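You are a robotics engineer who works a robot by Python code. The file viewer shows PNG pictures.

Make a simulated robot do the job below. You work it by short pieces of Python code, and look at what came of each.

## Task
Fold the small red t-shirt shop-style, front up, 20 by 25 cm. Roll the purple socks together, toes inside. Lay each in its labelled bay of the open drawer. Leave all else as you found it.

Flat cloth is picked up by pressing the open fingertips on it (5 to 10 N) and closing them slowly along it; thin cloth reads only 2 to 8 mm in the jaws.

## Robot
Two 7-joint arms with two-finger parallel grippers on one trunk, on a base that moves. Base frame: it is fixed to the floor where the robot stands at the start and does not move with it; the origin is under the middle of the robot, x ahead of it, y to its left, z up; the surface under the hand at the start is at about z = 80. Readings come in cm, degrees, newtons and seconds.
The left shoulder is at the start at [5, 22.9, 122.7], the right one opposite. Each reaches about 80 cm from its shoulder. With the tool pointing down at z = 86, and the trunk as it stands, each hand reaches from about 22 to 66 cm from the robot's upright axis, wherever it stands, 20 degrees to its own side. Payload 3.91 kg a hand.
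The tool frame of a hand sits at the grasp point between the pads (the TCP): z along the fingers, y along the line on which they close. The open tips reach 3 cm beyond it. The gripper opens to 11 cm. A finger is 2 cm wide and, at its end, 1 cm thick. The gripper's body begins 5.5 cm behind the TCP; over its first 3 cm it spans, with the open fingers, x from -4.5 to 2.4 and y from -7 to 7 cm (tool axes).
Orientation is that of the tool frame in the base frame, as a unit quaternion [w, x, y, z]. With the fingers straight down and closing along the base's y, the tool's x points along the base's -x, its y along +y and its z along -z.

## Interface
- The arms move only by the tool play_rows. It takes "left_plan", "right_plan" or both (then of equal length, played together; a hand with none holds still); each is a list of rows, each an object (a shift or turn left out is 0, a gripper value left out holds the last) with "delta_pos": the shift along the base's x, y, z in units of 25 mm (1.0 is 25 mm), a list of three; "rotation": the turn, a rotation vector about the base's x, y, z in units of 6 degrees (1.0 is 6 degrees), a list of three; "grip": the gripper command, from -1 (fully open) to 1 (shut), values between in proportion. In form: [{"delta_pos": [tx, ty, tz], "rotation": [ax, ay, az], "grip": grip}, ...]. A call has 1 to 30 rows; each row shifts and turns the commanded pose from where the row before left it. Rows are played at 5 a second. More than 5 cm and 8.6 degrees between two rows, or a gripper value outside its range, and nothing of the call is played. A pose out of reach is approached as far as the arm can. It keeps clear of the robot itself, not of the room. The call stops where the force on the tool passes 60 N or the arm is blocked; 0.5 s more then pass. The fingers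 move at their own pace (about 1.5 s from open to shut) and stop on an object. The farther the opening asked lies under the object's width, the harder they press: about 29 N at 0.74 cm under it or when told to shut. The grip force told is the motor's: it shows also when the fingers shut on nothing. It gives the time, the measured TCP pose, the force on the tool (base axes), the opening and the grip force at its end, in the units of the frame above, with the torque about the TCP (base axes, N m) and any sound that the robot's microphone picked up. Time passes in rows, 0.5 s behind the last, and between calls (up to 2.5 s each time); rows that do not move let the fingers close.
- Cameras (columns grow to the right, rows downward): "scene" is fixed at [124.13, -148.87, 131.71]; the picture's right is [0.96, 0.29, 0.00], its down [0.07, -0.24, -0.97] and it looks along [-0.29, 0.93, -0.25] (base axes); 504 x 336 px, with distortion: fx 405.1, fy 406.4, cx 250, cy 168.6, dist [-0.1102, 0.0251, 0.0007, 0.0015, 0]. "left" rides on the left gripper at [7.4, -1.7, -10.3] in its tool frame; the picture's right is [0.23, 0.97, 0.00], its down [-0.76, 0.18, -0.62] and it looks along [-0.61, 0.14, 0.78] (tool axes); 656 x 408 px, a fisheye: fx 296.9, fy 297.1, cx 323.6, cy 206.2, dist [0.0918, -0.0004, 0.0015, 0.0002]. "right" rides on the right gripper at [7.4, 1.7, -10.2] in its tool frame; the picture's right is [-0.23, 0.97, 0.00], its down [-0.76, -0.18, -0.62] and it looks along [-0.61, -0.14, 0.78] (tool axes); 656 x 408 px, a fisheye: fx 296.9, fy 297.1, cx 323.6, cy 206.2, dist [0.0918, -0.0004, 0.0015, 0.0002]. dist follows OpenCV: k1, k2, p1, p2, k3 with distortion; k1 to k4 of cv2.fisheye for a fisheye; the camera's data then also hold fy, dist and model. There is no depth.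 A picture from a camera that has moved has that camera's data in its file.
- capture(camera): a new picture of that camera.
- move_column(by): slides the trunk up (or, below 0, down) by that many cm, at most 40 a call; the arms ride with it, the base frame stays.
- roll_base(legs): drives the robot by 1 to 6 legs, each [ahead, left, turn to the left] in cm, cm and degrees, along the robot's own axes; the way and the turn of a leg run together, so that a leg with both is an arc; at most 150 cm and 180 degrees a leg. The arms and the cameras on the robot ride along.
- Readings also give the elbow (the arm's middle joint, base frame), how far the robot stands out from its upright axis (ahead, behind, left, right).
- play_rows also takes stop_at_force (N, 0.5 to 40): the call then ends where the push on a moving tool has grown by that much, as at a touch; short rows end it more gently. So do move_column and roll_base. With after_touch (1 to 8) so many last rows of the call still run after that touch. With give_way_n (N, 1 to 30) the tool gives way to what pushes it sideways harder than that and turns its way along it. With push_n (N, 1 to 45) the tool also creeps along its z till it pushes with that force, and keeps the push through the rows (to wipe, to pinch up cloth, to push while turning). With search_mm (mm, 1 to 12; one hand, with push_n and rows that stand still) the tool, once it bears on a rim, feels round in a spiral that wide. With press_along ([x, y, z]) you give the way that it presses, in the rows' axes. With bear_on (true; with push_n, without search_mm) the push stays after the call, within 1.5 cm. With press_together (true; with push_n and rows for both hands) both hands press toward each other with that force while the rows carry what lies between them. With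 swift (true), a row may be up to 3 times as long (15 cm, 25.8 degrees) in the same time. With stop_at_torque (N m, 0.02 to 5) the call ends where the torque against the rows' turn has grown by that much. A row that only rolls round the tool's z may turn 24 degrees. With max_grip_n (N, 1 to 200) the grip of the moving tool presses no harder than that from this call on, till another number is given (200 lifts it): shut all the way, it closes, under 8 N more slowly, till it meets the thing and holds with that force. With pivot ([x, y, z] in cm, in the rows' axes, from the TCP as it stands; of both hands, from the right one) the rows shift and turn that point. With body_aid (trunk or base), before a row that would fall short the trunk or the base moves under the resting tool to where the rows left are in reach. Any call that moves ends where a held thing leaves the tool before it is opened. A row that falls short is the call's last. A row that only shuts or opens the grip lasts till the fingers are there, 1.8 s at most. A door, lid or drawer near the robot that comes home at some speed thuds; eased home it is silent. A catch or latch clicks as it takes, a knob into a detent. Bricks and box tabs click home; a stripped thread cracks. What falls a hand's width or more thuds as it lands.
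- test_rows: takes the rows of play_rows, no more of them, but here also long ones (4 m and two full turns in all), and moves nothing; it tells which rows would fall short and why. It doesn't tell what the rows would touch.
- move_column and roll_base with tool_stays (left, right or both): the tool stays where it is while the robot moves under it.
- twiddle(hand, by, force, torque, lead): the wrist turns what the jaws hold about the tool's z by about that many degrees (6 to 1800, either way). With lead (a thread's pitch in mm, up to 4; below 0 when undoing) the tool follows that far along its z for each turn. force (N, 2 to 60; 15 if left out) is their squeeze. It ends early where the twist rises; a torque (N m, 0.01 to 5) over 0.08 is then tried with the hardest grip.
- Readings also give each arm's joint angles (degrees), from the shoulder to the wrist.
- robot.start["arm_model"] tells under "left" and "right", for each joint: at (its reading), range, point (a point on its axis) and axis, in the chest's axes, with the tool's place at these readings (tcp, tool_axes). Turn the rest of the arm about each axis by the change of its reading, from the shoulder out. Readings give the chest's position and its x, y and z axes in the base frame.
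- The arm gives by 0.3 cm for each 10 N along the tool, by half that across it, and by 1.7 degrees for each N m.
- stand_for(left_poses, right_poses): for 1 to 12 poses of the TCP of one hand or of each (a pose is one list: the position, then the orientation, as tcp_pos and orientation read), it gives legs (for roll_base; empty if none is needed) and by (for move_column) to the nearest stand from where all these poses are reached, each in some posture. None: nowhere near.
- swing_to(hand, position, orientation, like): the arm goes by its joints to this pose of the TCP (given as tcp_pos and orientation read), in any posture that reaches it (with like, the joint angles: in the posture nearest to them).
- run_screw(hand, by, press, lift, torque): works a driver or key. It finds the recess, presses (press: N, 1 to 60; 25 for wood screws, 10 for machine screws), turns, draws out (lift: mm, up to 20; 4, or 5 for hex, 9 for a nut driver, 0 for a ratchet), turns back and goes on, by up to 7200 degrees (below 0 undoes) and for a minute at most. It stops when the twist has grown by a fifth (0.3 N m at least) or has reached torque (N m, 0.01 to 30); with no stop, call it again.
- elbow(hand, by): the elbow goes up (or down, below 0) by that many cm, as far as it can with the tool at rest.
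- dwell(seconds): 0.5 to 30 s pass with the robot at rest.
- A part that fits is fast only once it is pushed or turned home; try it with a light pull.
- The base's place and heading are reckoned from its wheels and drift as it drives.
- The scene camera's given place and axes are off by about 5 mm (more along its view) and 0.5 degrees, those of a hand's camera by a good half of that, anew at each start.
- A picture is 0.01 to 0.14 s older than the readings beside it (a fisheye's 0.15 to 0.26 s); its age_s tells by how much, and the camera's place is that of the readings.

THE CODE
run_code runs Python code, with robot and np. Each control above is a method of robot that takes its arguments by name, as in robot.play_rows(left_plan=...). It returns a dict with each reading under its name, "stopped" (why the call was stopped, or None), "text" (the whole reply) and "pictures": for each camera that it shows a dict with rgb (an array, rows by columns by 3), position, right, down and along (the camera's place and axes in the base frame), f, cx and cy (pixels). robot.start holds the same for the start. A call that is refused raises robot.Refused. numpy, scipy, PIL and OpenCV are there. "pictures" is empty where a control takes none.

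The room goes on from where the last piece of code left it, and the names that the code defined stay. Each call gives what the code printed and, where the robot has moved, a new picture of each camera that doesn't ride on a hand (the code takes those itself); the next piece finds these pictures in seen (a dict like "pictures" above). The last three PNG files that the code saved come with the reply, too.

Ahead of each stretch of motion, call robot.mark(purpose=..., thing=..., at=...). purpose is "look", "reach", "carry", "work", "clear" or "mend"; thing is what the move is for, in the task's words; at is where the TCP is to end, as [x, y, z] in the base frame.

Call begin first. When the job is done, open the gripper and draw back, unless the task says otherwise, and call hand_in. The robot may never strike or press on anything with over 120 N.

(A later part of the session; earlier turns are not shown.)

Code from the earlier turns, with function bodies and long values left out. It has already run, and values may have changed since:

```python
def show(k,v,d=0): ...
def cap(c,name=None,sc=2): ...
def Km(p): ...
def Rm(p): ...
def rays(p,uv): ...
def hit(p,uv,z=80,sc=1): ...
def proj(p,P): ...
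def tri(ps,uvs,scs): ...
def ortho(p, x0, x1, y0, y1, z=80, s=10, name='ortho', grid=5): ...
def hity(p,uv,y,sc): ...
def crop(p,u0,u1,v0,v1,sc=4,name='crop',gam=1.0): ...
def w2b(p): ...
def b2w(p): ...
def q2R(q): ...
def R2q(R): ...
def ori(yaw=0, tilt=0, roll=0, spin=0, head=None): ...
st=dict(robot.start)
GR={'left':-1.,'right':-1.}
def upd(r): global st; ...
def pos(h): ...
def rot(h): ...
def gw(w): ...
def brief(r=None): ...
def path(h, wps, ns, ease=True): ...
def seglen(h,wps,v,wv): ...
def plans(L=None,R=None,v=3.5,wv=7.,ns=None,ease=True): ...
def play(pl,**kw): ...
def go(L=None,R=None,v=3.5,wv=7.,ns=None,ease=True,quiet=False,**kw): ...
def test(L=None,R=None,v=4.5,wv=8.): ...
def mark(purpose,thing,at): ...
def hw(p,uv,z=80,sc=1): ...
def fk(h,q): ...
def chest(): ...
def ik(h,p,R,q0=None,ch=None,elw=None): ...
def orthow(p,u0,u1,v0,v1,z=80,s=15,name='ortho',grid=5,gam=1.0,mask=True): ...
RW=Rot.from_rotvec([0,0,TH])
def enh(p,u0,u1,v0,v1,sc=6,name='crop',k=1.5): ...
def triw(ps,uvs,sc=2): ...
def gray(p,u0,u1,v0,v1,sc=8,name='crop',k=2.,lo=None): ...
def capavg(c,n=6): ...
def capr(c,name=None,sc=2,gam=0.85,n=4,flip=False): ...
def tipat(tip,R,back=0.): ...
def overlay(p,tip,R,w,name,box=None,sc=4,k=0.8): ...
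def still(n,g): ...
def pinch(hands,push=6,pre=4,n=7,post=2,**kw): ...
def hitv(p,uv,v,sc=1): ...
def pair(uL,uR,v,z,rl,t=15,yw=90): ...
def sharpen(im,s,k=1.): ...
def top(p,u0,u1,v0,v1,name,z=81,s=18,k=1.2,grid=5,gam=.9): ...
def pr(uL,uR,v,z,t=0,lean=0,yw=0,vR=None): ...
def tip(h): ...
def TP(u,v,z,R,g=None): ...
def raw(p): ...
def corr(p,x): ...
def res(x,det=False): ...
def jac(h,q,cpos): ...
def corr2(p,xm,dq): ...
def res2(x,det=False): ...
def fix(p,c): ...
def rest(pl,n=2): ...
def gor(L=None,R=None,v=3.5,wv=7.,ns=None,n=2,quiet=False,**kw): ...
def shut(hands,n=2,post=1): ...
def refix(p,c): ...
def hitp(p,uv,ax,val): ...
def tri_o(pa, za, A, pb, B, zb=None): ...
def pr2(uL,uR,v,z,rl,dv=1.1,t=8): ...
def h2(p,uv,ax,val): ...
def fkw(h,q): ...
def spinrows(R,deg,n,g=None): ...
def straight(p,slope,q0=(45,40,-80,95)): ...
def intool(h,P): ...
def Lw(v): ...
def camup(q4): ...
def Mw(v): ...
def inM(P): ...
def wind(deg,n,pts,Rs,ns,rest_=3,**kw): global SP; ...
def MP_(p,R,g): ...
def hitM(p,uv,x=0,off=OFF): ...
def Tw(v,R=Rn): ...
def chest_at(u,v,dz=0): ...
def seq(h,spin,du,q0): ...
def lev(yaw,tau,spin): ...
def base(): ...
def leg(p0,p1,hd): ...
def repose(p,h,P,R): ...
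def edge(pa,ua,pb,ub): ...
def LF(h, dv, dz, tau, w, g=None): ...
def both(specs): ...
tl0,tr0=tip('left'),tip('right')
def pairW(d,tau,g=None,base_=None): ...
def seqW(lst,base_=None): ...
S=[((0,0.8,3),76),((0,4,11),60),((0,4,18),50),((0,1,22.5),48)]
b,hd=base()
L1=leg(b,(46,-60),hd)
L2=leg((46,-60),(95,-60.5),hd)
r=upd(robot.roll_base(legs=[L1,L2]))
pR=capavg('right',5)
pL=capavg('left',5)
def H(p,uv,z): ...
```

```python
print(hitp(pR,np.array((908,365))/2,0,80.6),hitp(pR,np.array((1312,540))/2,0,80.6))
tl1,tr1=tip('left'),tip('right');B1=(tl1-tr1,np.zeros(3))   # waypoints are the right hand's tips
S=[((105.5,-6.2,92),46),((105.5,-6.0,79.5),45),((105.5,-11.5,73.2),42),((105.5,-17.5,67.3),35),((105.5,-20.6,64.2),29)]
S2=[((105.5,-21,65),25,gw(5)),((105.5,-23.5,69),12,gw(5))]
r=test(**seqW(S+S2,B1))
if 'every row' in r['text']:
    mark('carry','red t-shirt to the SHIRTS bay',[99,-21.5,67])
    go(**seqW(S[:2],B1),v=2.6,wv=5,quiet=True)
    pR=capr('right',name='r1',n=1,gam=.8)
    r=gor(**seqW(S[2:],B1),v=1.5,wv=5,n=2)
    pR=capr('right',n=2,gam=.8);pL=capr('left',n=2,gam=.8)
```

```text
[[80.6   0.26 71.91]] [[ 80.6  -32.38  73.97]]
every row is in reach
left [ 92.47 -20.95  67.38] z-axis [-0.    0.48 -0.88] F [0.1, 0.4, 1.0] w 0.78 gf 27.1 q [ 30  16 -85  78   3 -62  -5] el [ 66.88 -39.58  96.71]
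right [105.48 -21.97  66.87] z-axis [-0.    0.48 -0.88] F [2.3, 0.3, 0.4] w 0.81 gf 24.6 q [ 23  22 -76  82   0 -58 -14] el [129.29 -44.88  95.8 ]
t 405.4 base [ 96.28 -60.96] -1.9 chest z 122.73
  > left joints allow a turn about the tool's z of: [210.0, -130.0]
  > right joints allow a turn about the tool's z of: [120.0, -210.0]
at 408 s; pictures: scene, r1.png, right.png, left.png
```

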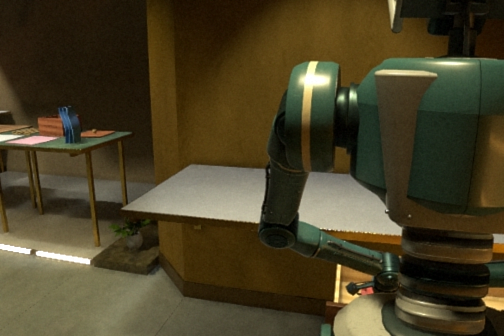

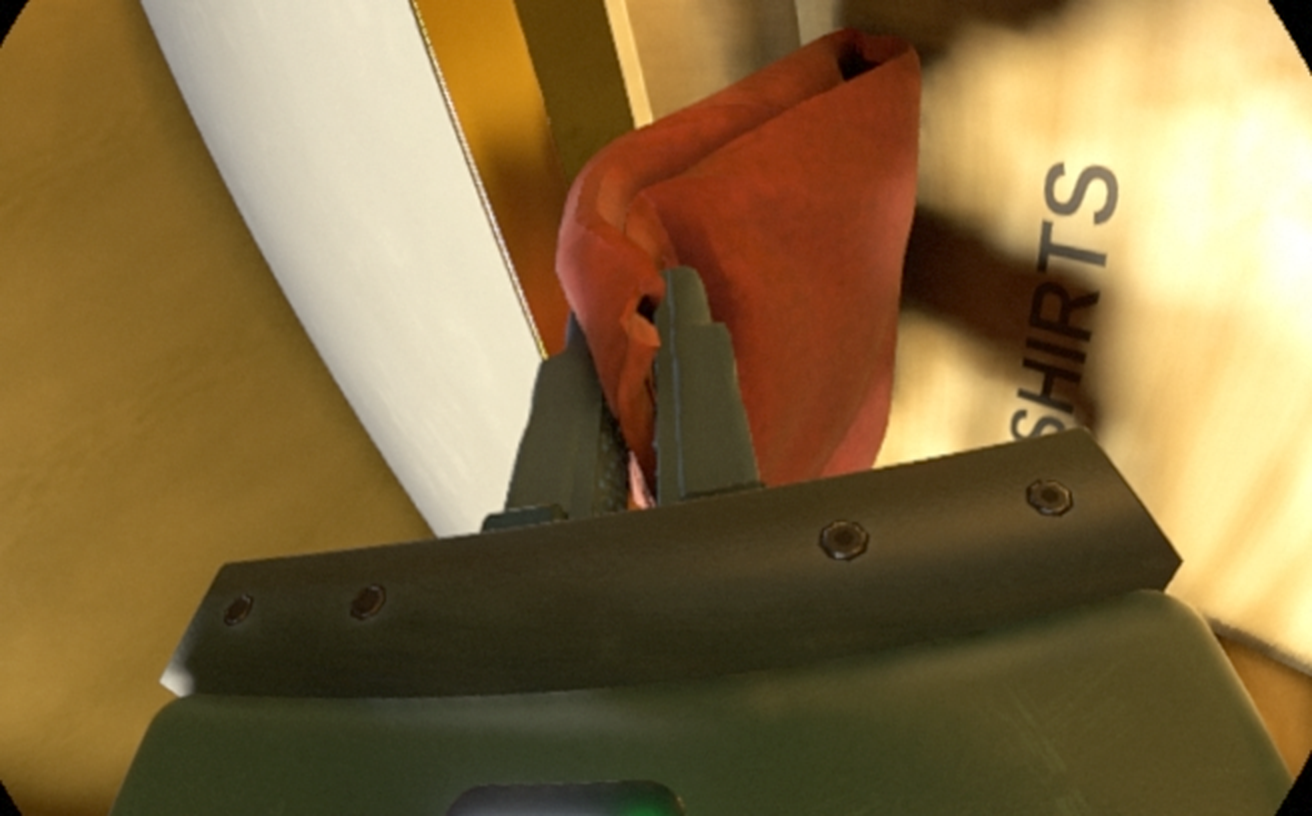

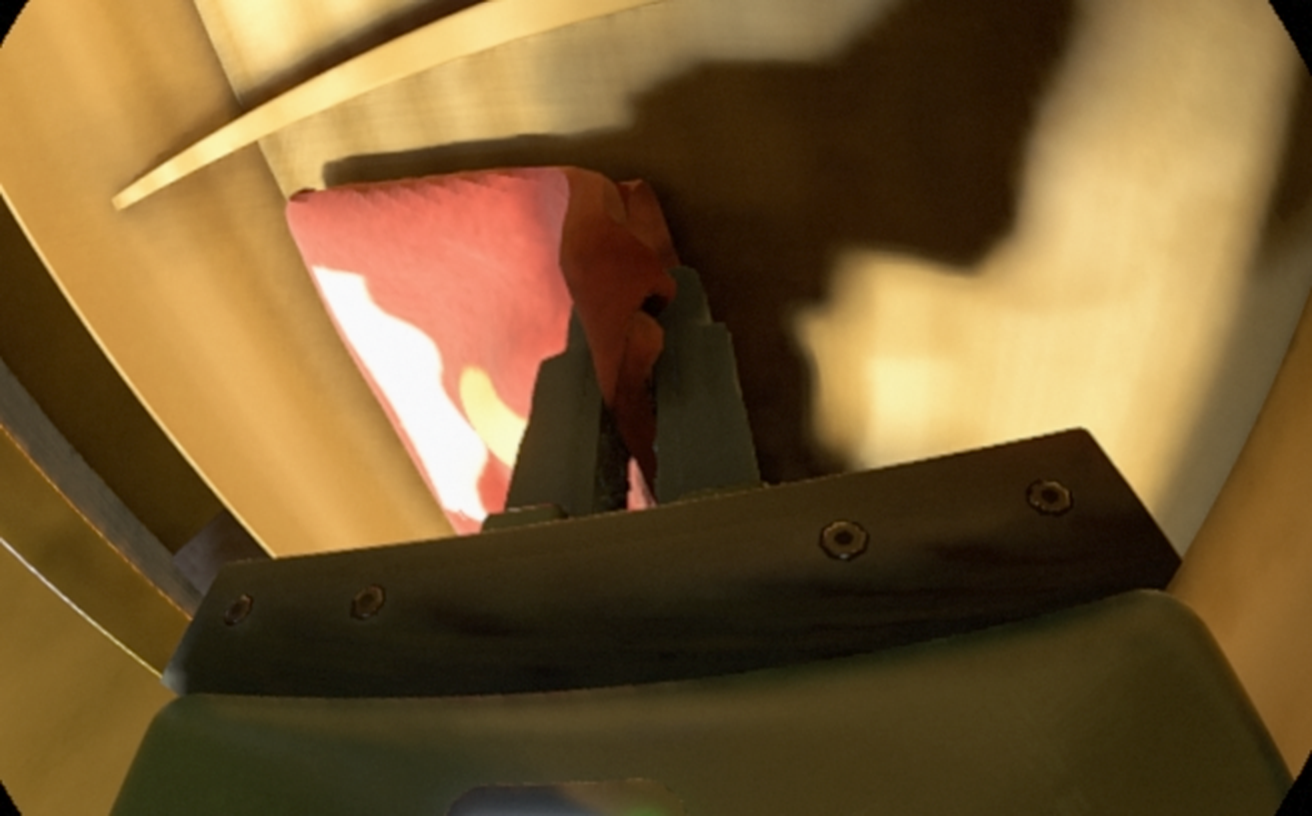

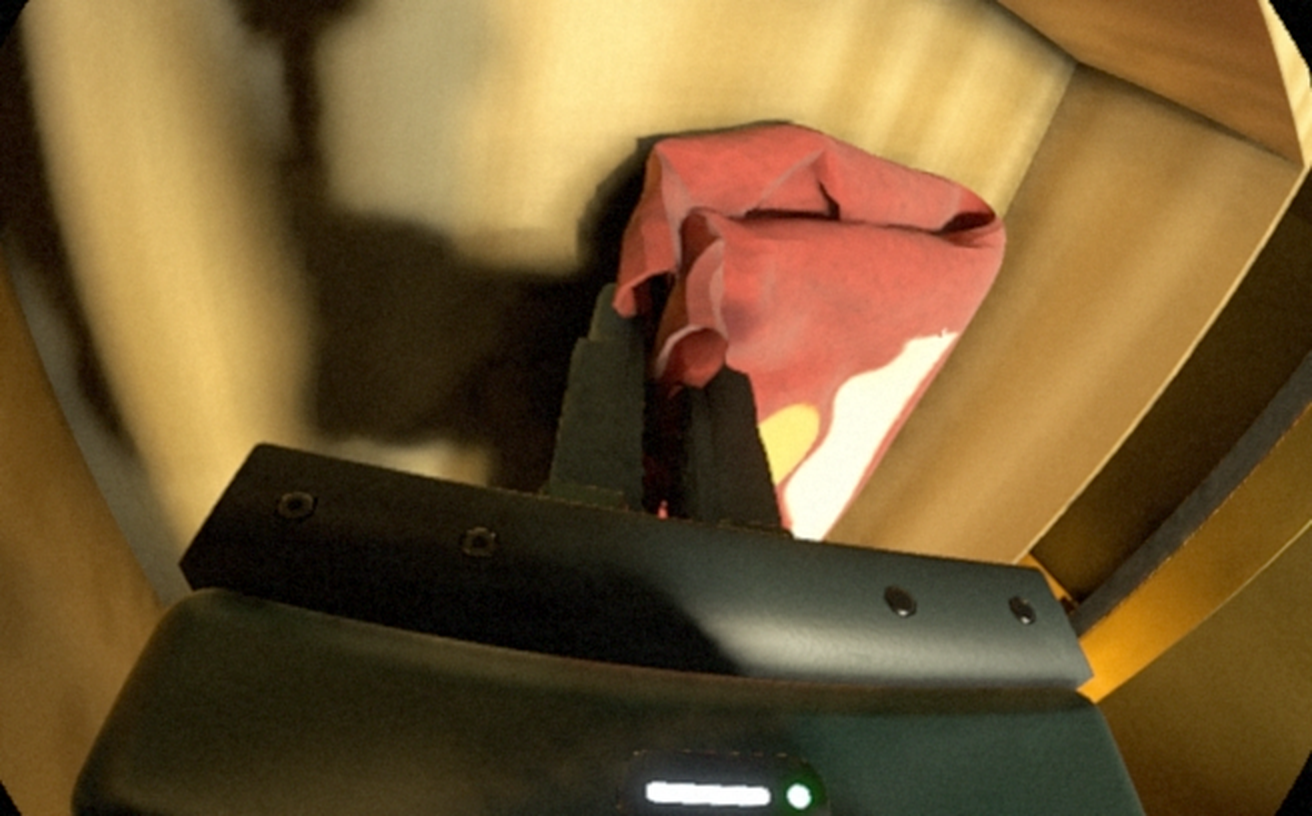

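```python
S2=[((105.5,-23.2,64.4),16,gw(6.6))]
S3=[((105.5,-26,65.6),3,gw(6.6)),((105.5,-25,76),10,gw(6.6))]
r=test(**seqW(S2+S3,B1))
if 'every row' in r['text']:
    mark('clear','red t-shirt',[99,-24,67.5])
    r=gor(**seqW(S2,B1),ns=[6],n=3,stop_at_force=12)
    pR=capr('right',n=2,gam=.65);pL=capr('left',n=2,gam=.65)
```

```text
every row is in reach
left [ 92.48 -22.96  67.91] z-axis [ 0.    0.28 -0.96] F [-0.2, 0.4, 0.4] w 6.6 gf 0.1 q [ 32  17 -83  80  19 -66 -14] el [ 66.52 -38.76  97.31]
right [105.54 -24.08  67.31] z-axis [-0.    0.28 -0.96] F [0.8, 0.3, 0.1] w 6.63 gf 0.2 q [ 25  23 -74  84  16 -65 -23] el [129.64 -43.88  96.41]
t 411.4 base [ 96.28 -60.96] -1.9 chest z 122.73
  > left joints allow a turn about the tool's z of: [200.0, -140.0]
  > right joints allow a turn about the tool's z of: [140.0, -200.0]
at 411 s; pictures: scene, right.png, left.png
```

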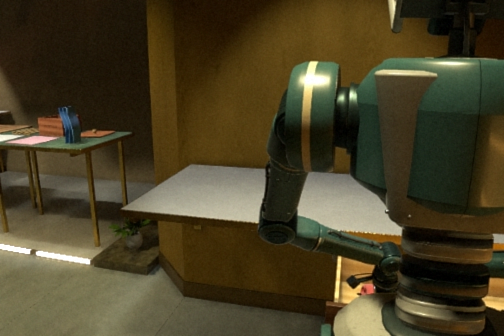

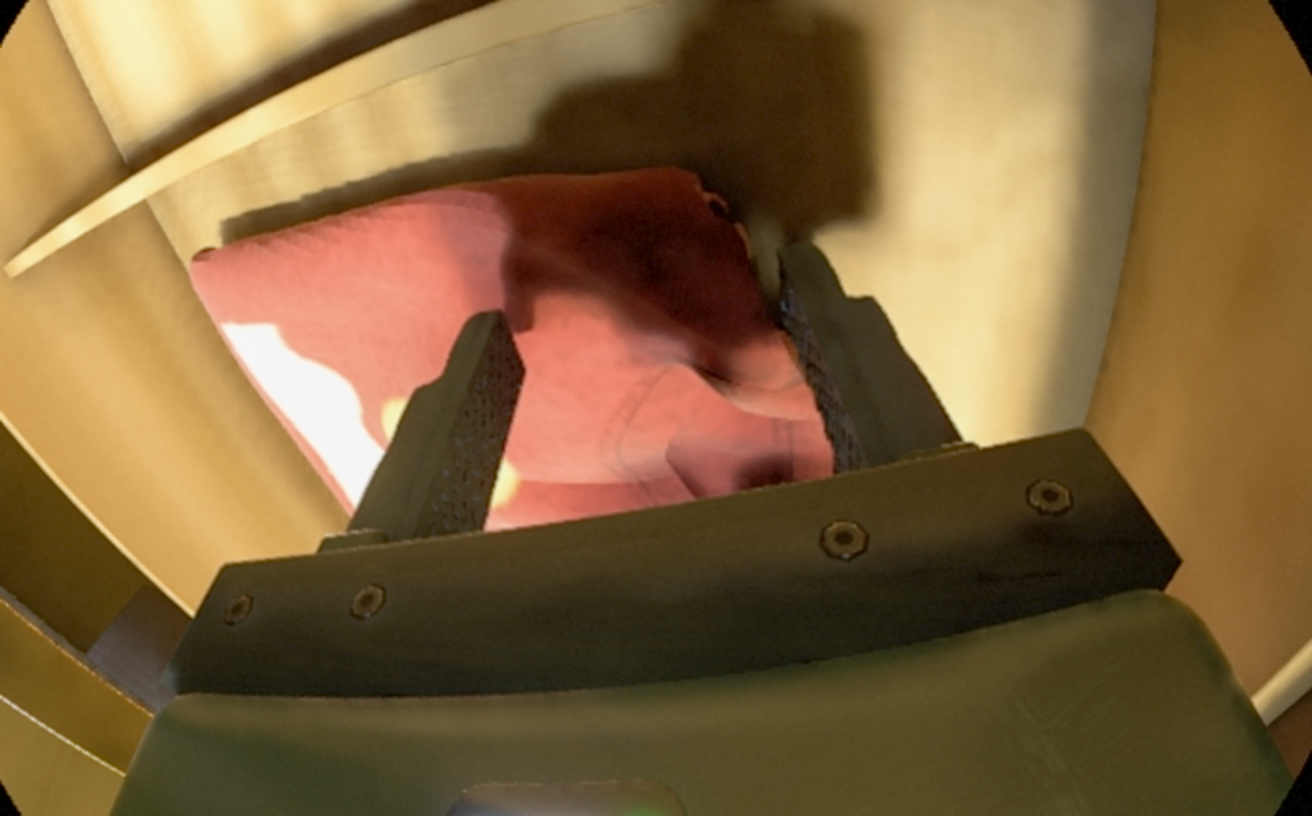

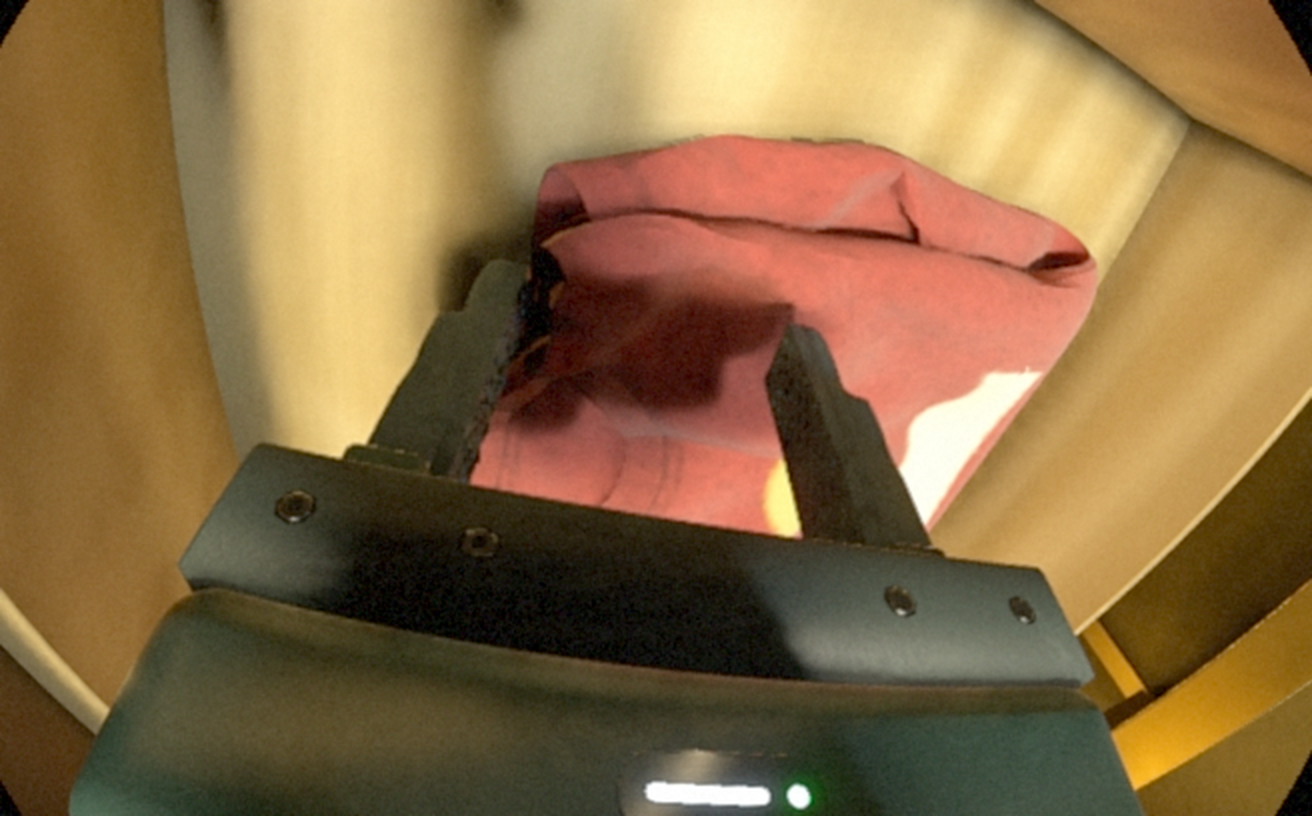

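```python
gO=gw(10.8)
Lp=[TP(92.5,-23.2,69.5,lev(0,12,270),gw(7)),TP(91,-20,77,lev(0,12,270),gw(9)),TP(88,-15,85,lev(0,12,270),gO)]
Rp_=[TP(105.5,-24.3,69,lev(0,12,90),gw(7)),TP(107,-21,76.5,lev(0,12,90),gw(9)),TP(110,-16,84.5,lev(0,12,90),gO)]
r=test(L=Lp,R=Rp_)
if 'every row' in r['text']:
    mark('clear','red t-shirt',[99,-16,88])
    r=gor(L=Lp,R=Rp_,v=2.8,n=2)
    pR=capr('right',n=5,gam=.9);pL=capr('left',n=5,gam=.9)
    top(pL,78,118,-37,4,'top',z=63.5,s=24,grid=2)
```

```text
every row is in reach
left [ 88.03 -15.69  87.85] z-axis [ 0.    0.2  -0.98] F [0.0, 0.1, 0.4] w 10.59 gf 0.1 q [ 49  28 -70 101  44 -90 -24] el [ 61.12 -32.89 104.88]
right [110.   -16.65  87.42] z-axis [ 0.01  0.2  -0.98] F [1.0, -0.2, 0.1] w 10.56 gf 0.1 q [ 43  32 -62 104  42 -92 -32] el [134.38 -37.72 103.3 ]
t 414.4 base [ 96.28 -60.96] -1.9 chest z 122.76
  > left joints allow a turn about the tool's z of: [170.0, -220.0]
  > right joints allow a turn about the tool's z of: [210.0, -160.0]
at 414 s; pictures: scene, right.png, left.png, top.png
```

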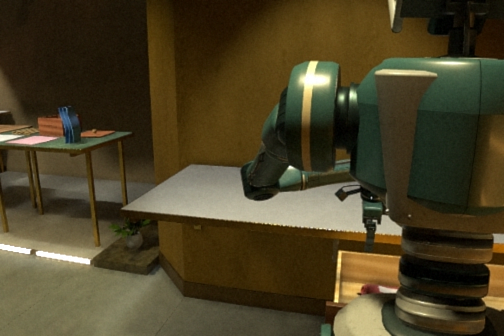

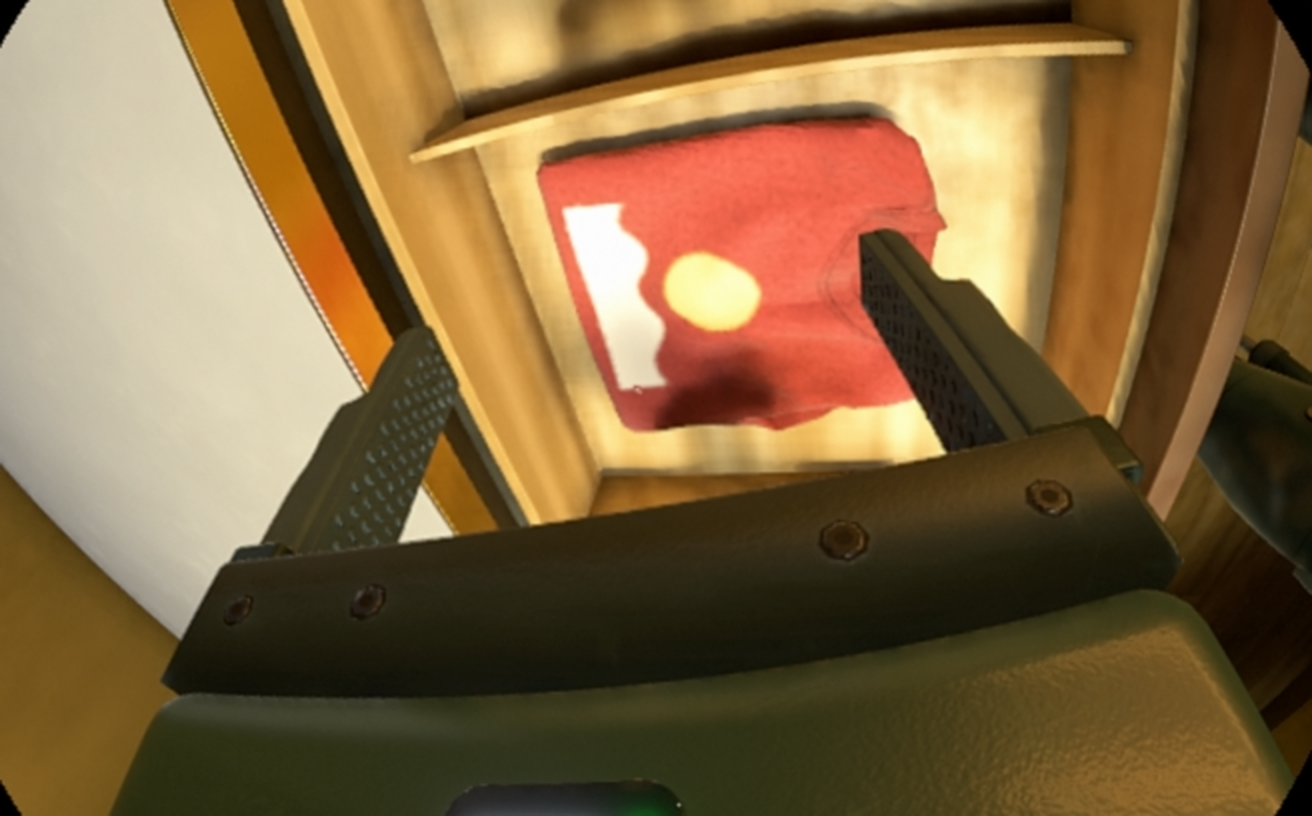

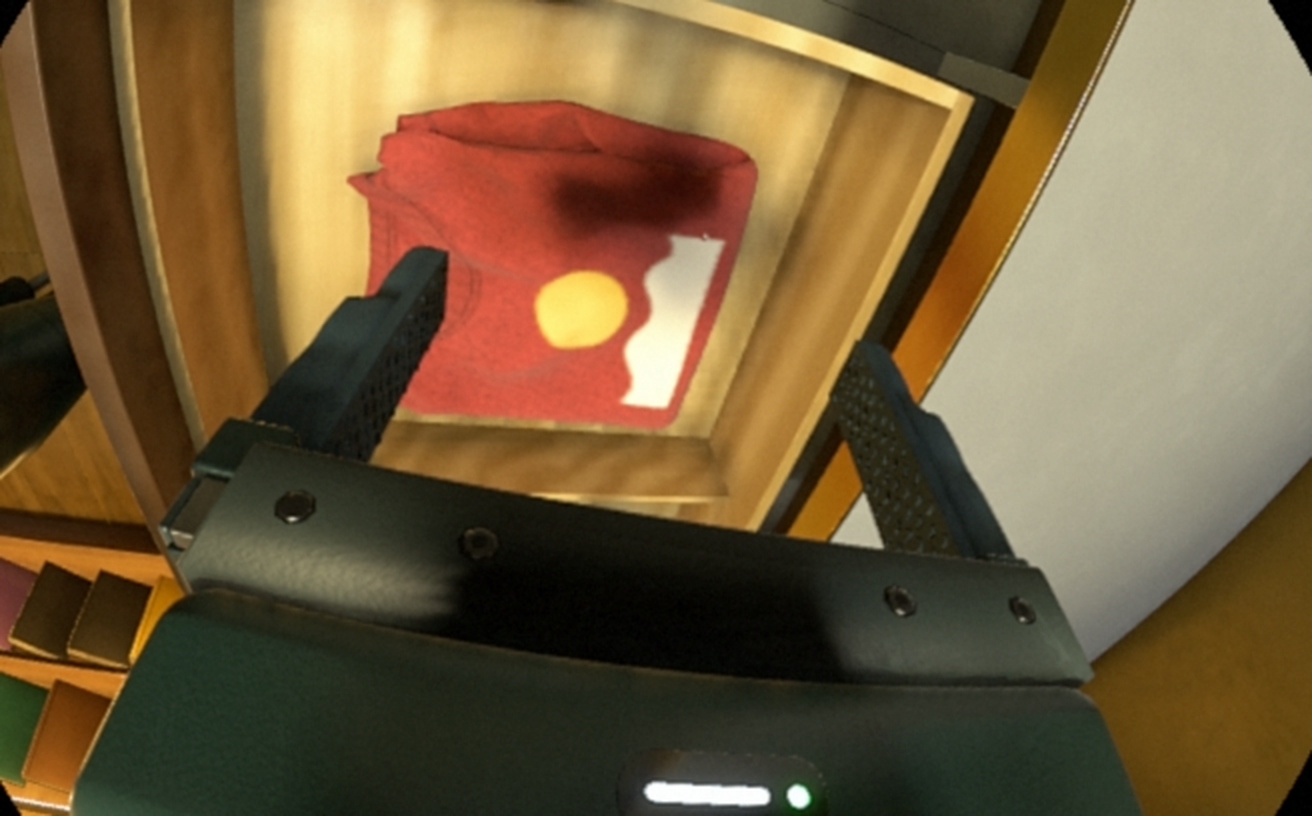

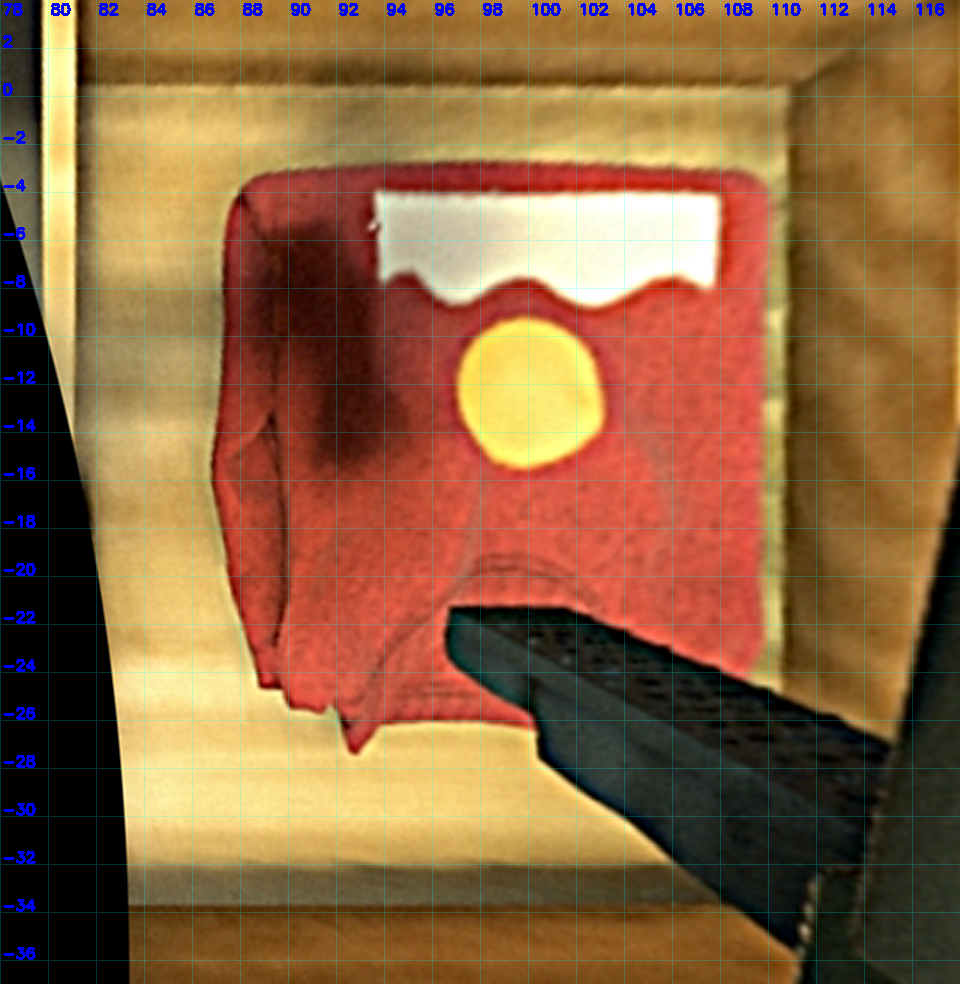

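```python
pR=capavg('right',8);pL=capavg('left',8)
top(pR,78,118,-37,4,'top',z=63.0,s=24,grid=2)
def T2(a,b):
    P,e=triw([pR,pL],[a,b]);return P,e
print('print corners',T2((563,208),(668,407)),T2((620,389),(724,240)),T2((622,204),(622,402)),T2((665,385),(670,235)))
print('sun',T2((712,292),(581,310)))
print('fold R',T2((541,170),(672,425)),'fold L',T2((632,430),(753,160)))
print('left bulge',T2((778,430),(565,101)))
for z in (62,63,64):
    print(z,'left edge',[H(pL,u,z)[:2] for u in [(753,160),(690,133),(565,101),(470,103),(400,118)]],'right edge',[H(pR,u,z)[:2] for u in [(541,170),(650,141),(760,124),(880,118)]])
    print('   len',H(pL,(731,262),z)[:2],H(pL,(347,180),z)[:2],H(pR,(574,292),z)[:2],H(pR,(946,226),z)[:2])
enh(pL,160,400,35,230,sc=5,name='crop',k=1.5)
```

```text
print corners (array([106.94,  -5.1 ,  64.37]), [array([-10.,   3.]), array([-8., -3.])]) (array([93.11, -5.08, 64.49]), [array([-8.,  2.]), array([-9., -3.])]) (array([106.6 ,  -8.87,  64.58]), [array([-11.,   2.]), array([-9., -3.])]) (array([93.34, -8.62, 64.63]), [array([-7.,  1.]), array([-8., -3.])])
sun (array([ 99.77, -12.97,  63.79]), [array([-9.,  1.]), array([-8., -2.])])
fold R (array([109.33,  -4.01,  63.58]), [array([-12.,   3.]), array([-9., -3.])]) fold L (array([88.04, -4.32, 63.17]), [array([-7.,  2.]), array([-9., -3.])])
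left bulge (array([ 86.98, -15.93,  62.53]), [array([-4., -0.]), array([-6., -2.])])
62 left edge [array([88.4, -3.1]), array([87.6, -7.7]), array([ 87.1, -15.5]), array([ 88. , -20.8]), array([ 89.3, -24.7])] right edge [array([109. ,  -4.1]), array([109.4, -11.4]), array([109.3, -17.9]), array([108.8, -24.6])]
   len [95.7 -2.2] [ 93.3 -27.7] [100.1  -3.5] [101.9 -28.2]
63 left edge [array([88.2, -3.6]), array([87.4, -8.1]), array([ 86.9, -15.7]), array([ 87.8, -20.8]), array([ 89.1, -24.6])] right edge [array([109.2,  -4.5]), array([109.6, -11.7]), array([109.5, -18. ]), array([109. , -24.5])]
   len [95.3 -2.7] [ 93.  -27.5] [100.6  -4. ] [102.4 -28. ]
64 left edge [array([87.9, -4.1]), array([87.2, -8.4]), array([ 86.7, -15.8]), array([ 87.6, -20.8]), array([ 88.8, -24.4])] right edge [array([109.5,  -5. ]), array([109.8, -11.9]), array([109.7, -18.1]), array([109.2, -24.4])]
   len [94.9 -3.2] [ 92.6 -27.2] [101.1  -4.5] [102.8 -27.8]
at 414 s; pictures: top.png, crop.png
```

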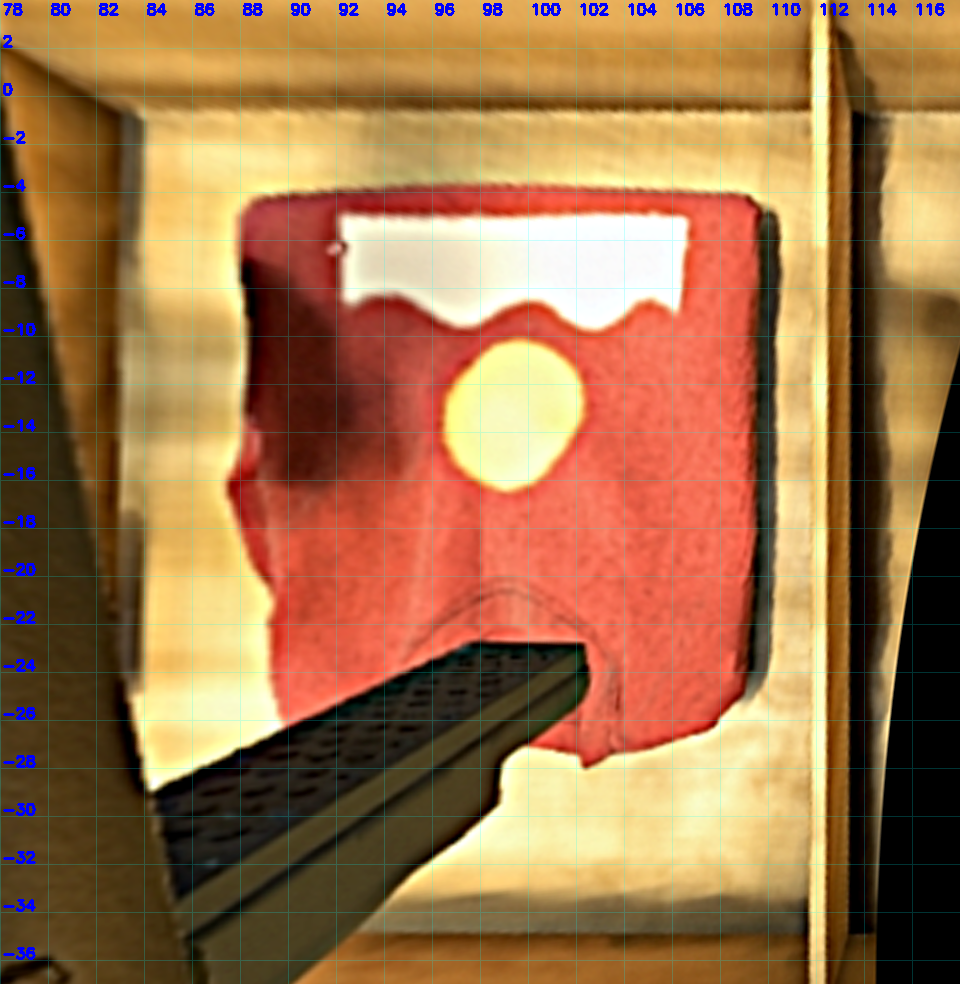

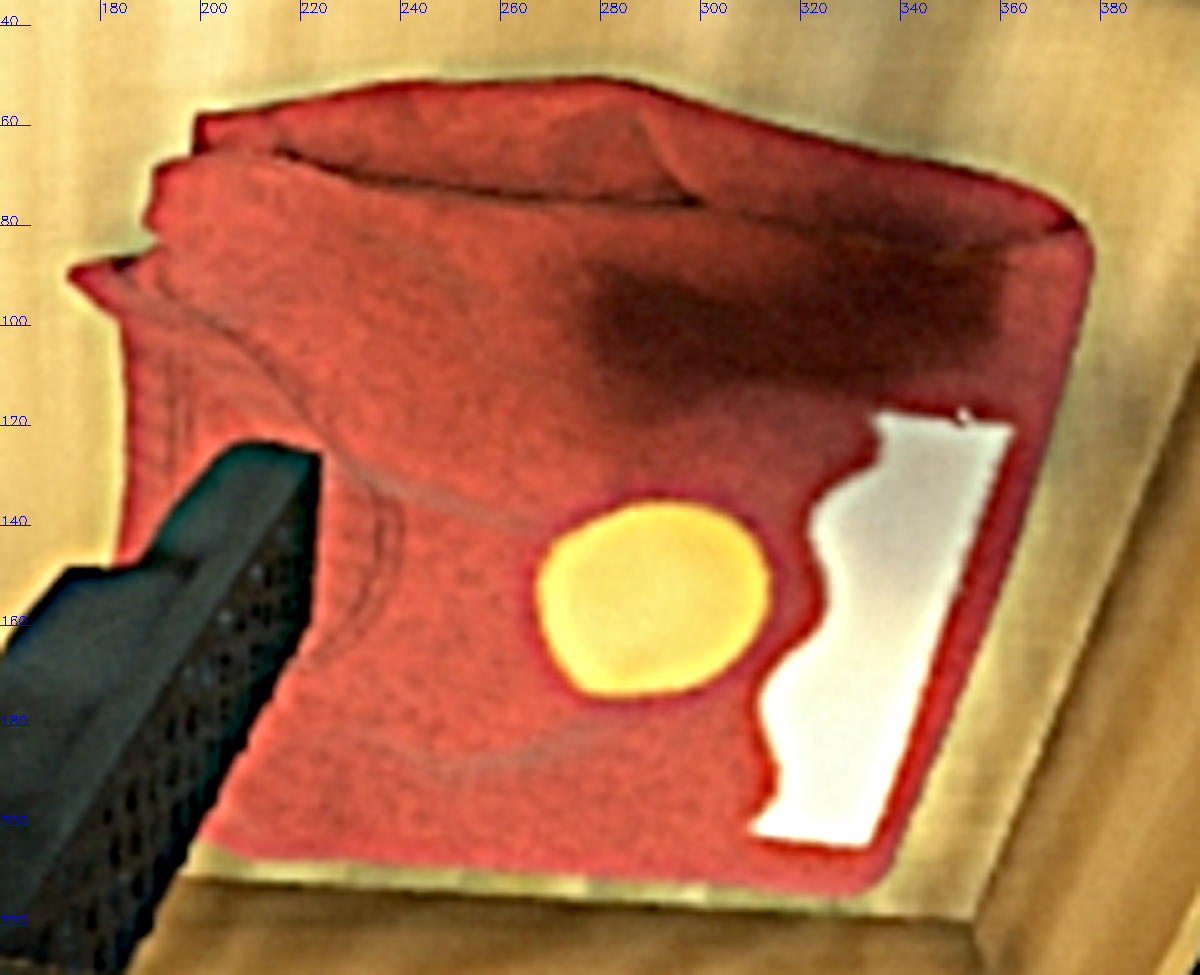

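```python
print('side top at back',hitp(pL,np.array((950,110))/2,1,1.8),hitp(pL,np.array((848,72))/2,1,1.8),hitp(pL,np.array((972,97))/2,1,3.0))
print('back wall top',hitp(pR,np.array((400,285))/2,1,0.4),'divider top',hitp(pR,np.array((412,158))/2,1,0.4),hitp(pR,np.array((1132,47))/2,1,-34.7), 'front inner top',hitp(pR,np.array((1178,60))/2,1,-34.7),'panel top',hitp(pR,np.array((1278,60))/2,1,-35.9))
RLs=ori(0,4,15,270);RRs=ori(0,4,-12,90)
Lp=[TP(85.4,-15.3,72,RLs,gw(6)),TP(85.2,-15.3,62.6,RLs,gw(5.5)),TP(88.0,-15.3,62.6,RLs,gw(5.5))]
Rp_=[TP(105,-16.3,72,RRs,gw(9)),TP(103.3,-16.3,62.6,RRs,gw(9)),TP(103.3,-16.3,62.6,RRs,gw(9))]
r=test(L=Lp,R=Rp_)
for w in Lp[1:2]:
    for c in ([6,-3.2,-9.3],[8.5,-1.7,-9.3],[10,-1.7,-11.5],[2.4,5.5,-5.5],[2.4,-5.5,-5.5]): print(c,(w[0]+RW.inv().apply(w[1].apply(c))).round(1))
```

```text
side top at back [[81.03  1.8  71.8 ]] [[81.32  1.8  61.01]] [[79.98  3.   71.57]]
back wall top [[107.56   0.4   73.44]] divider top [[112.85   0.4   68.06]] [[113.03 -34.7   70.07]] front inner top [[113.1  -34.7   73.75]] panel top [[113.87 -35.9   77.8 ]]
left hand would fall short: row 6 (row 6: the arm would meet the other arm; short by 2.0 cm and 0.0 degrees; another posture of the arm reaches the last pose; with body_aid the robot looks for a place from which the rows are in reach)
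right hand would fall short: row 6 (row 6: the arm would meet the other arm; short by 0.6 cm and 0.0 degrees; another posture of the arm reaches the last pose; with body_aid the robot looks for a place from which the rows are in reach)
[6, -3.2, -9.3] [ 82.5 -19.4  75.8]
[8.5, -1.7, -9.3] [ 80.1 -17.9  76.5]
[10, -1.7, -11.5] [ 79.3 -18.   79. ]
[2.4, 5.5, -5.5] [ 85.2 -10.4  71.8]
[2.4, -5.5, -5.5] [ 85.  -21.4  71. ]
at 414 s; pictures: scene
```

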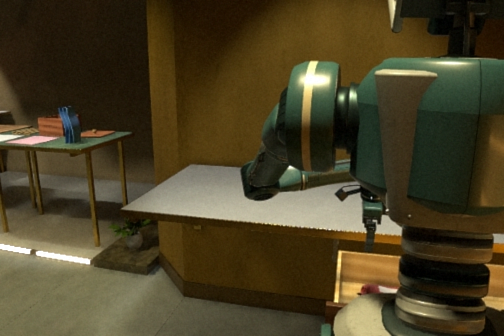

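```python
RLs=ori(0,2,7,270);RRs=ori(0,2,-12,90)
Lp=[TP(85.4,-15.3,72,RLs,gw(6.5)),TP(85.1,-15.3,63.0,RLs,gw(5.5))]
Rp_=[TP(105.5,-16.3,73,RRs,gw(9)),TP(104.2,-16.3,63.6,RRs,gw(9))]
r=test(L=Lp+[TP(88.4,-15.3,62,RLs)],R=Rp_+[TP(104.2,-16.3,62,RRs)])
if 'every row' in r['text']:
    mark('reach','red t-shirt, left edge',Lp[-1][0])
    gor(L=Lp,R=Rp_,v=3.0,n=1)
    pL=capr('left',n=2,gam=.8)
    print('bulge',H(pL,(700,300),62.5))
```

```text
every row is in reach
left [ 85.49 -15.32  65.92] z-axis [-0.12  0.04 -0.99] F [0.0, 0.0, 0.8] w 5.64 gf 0.1 q [ 40  11 -76  53  41 -67 -40] el [ 69.62 -34.94  99.48]
right [103.59 -16.37  66.51] z-axis [ 0.2   0.03 -0.98] F [1.9, -0.1, -0.1] w 9.03 gf 0.1 q [ 39   0 -74  45  32 -72 -40] el [118.01 -36.37  99.22]
t 416.8 base [ 96.28 -60.96] -1.9 chest z 122.76
  > left joints allow a turn about the tool's z of: [140.0, -240.0]
  > right joints allow a turn about the tool's z of: [230.0, -140.0]
bulge [ 84.3 -14.1  62.5]
at 417 s; pictures: scene, left.png
```

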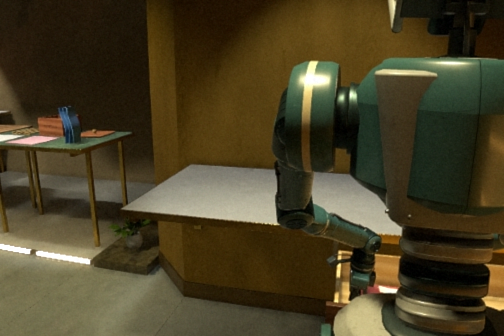

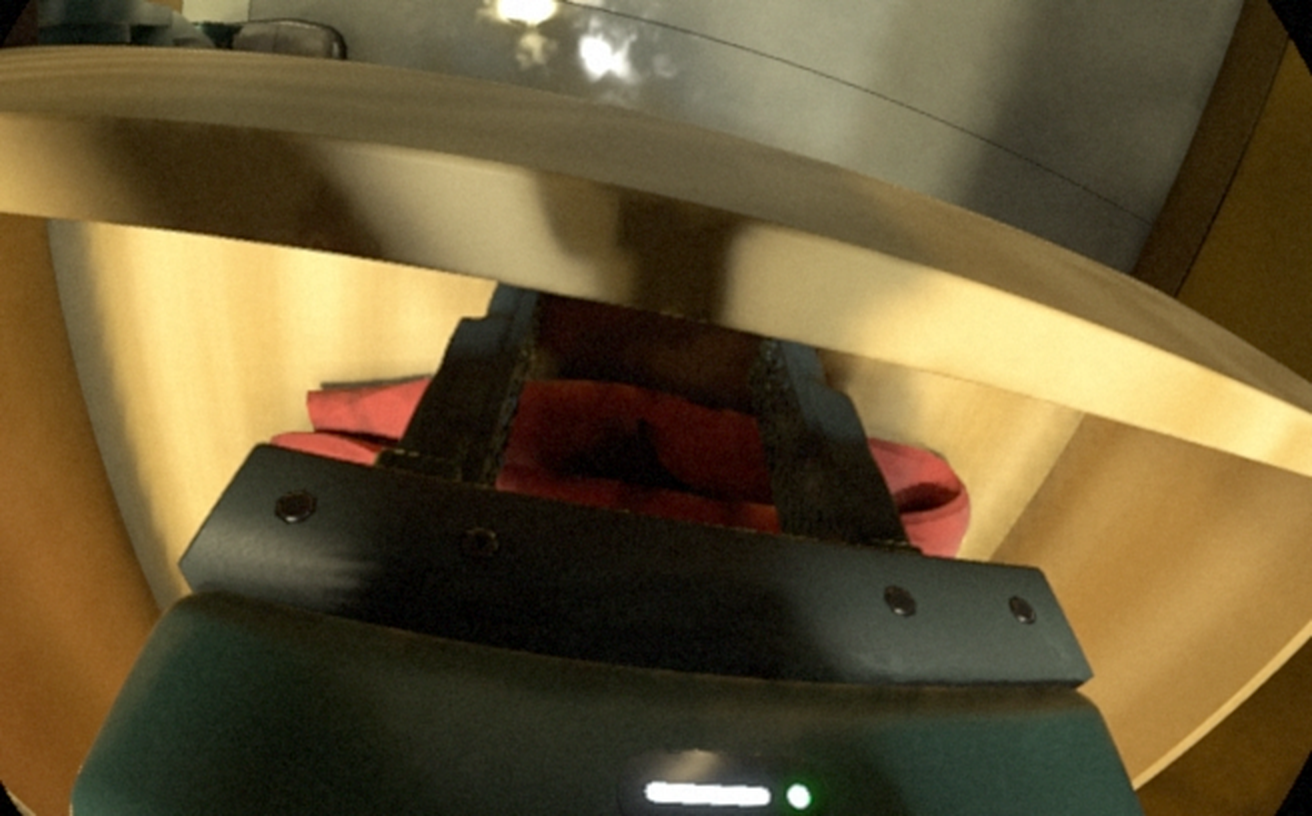

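```python
mark('work','red t-shirt, square the left edge',[88.9,-15.3,65])
d=(RW.apply([0.58,0,0])/2.5).tolist();gl,gr=GR['left'],GR['right']
pl=dict(left_plan=still(5,gl)+[dict(delta_pos=d,grip=gl) for i in range(6)]+still(2,gl),right_plan=still(13,gr))
r=play(pl,push_n=2.5);brief(r);print(tip('left'),tip('right'))
pL=capr('left',n=3,gam=.6);pR=capr('right',n=3,gam=.7)
```

```text
left [ 88.85 -15.31  65.34] z-axis [-0.12  0.04 -0.99] F [-0.5, 0.2, 1.1] w 5.34 gf 0.0 q [ 40   5 -76  45  40 -66 -40] el [ 73.23 -34.73  99.39]
right [103.78 -16.38  65.49] z-axis [ 0.2   0.03 -0.98] F [1.3, 0.6, 2.0] w 9.03 gf 0.1 q [ 39  -1 -74  41  32 -70 -42] el [117.3  -36.45  99.1 ]
t 419.6 base [ 96.28 -60.96] -1.9 chest z 122.76
  > left joints allow a turn about the tool's z of: [140.0, -230.0]
  > right joints allow a turn about the tool's z of: [230.0, -140.0]
[ 88.48 -15.19  62.36] [104.38 -16.28  62.55]
at 420 s; pictures: scene, left.png, right.png
```

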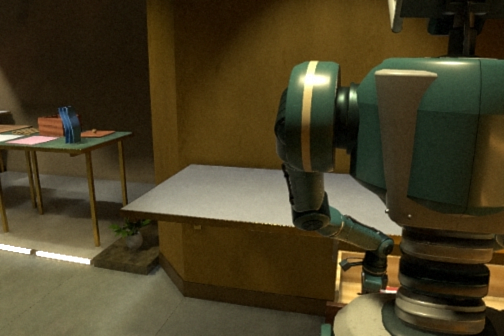

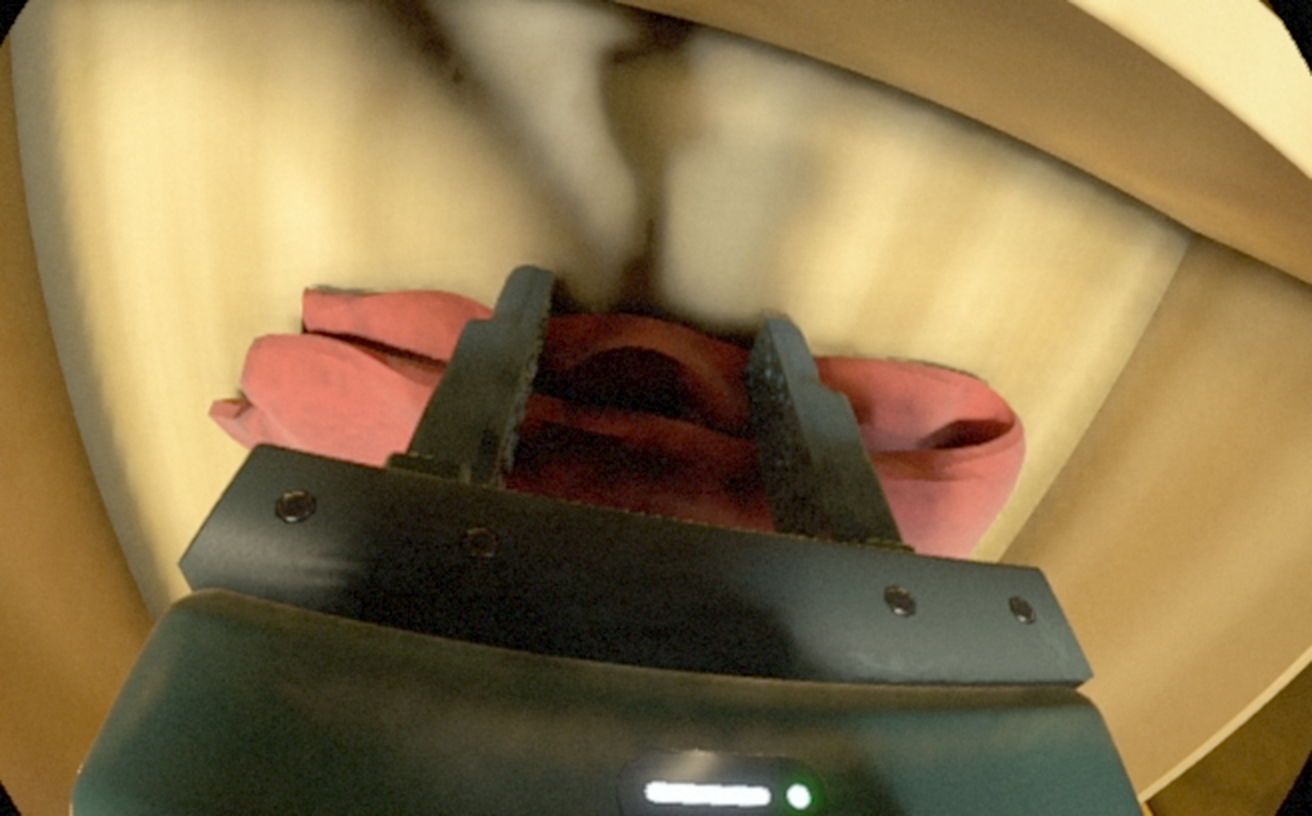

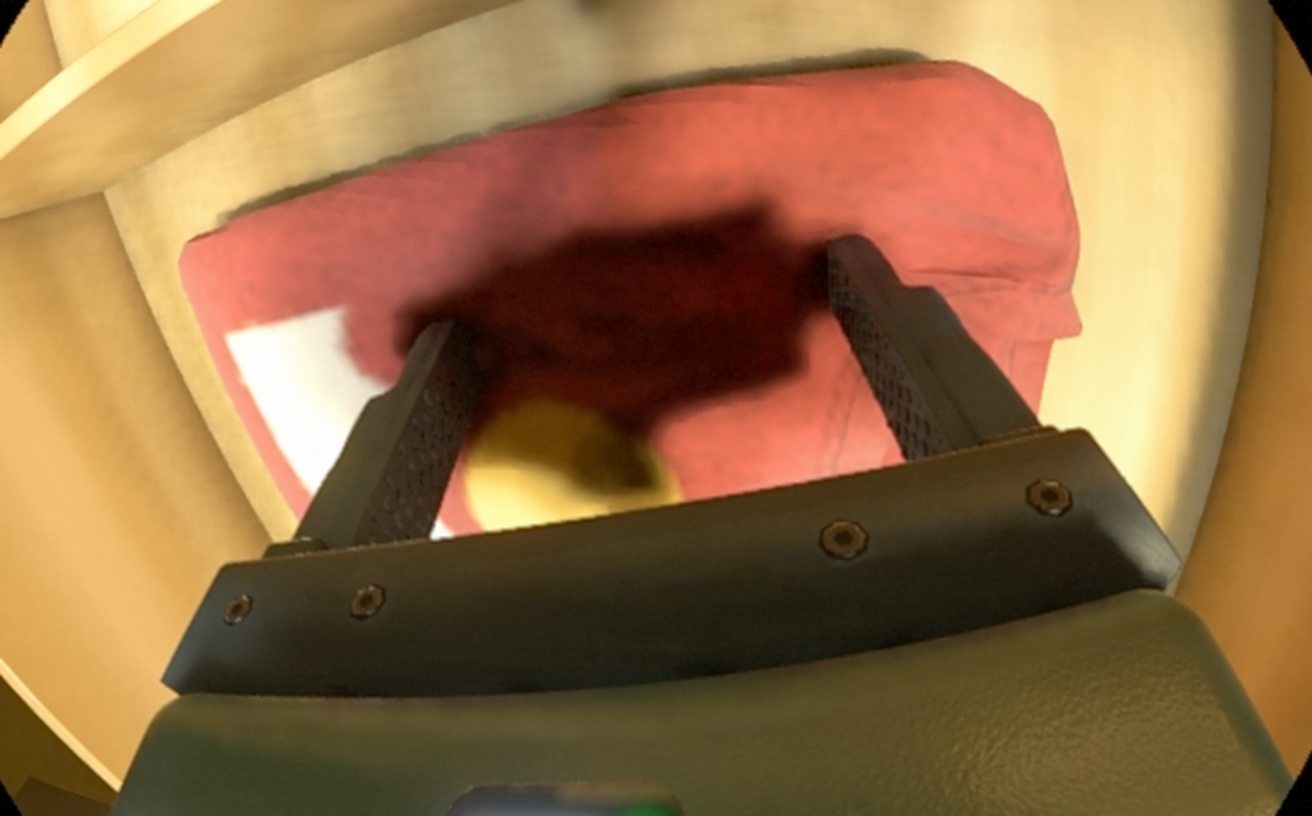

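```python
print([H(pL,u,62.7)[:2] for u in [(305,290),(440,290),(630,313),(850,355),(985,378),(1022,430)]])
print([H(pR,u,62.9)[:2] for u in [(182,260),(400,160),(620,98),(800,72),(950,62)]])
top(pL,82,98,-30,0,'top',z=62.8,s=30,grid=2,gam=.6)
```

```text
[array([ 89. , -24.3]), array([ 88.4, -20.7]), array([ 88.1, -15.9]), array([88.1, -9.7]), array([87.8, -5. ]), array([89.3, -2.4])]
[array([109.2,  -3.6]), array([109.6, -11.7]), array([109.5, -17.1]), array([109.3, -21.1]), array([109.1, -24.4])]
at 420 s; pictures: top.png
```

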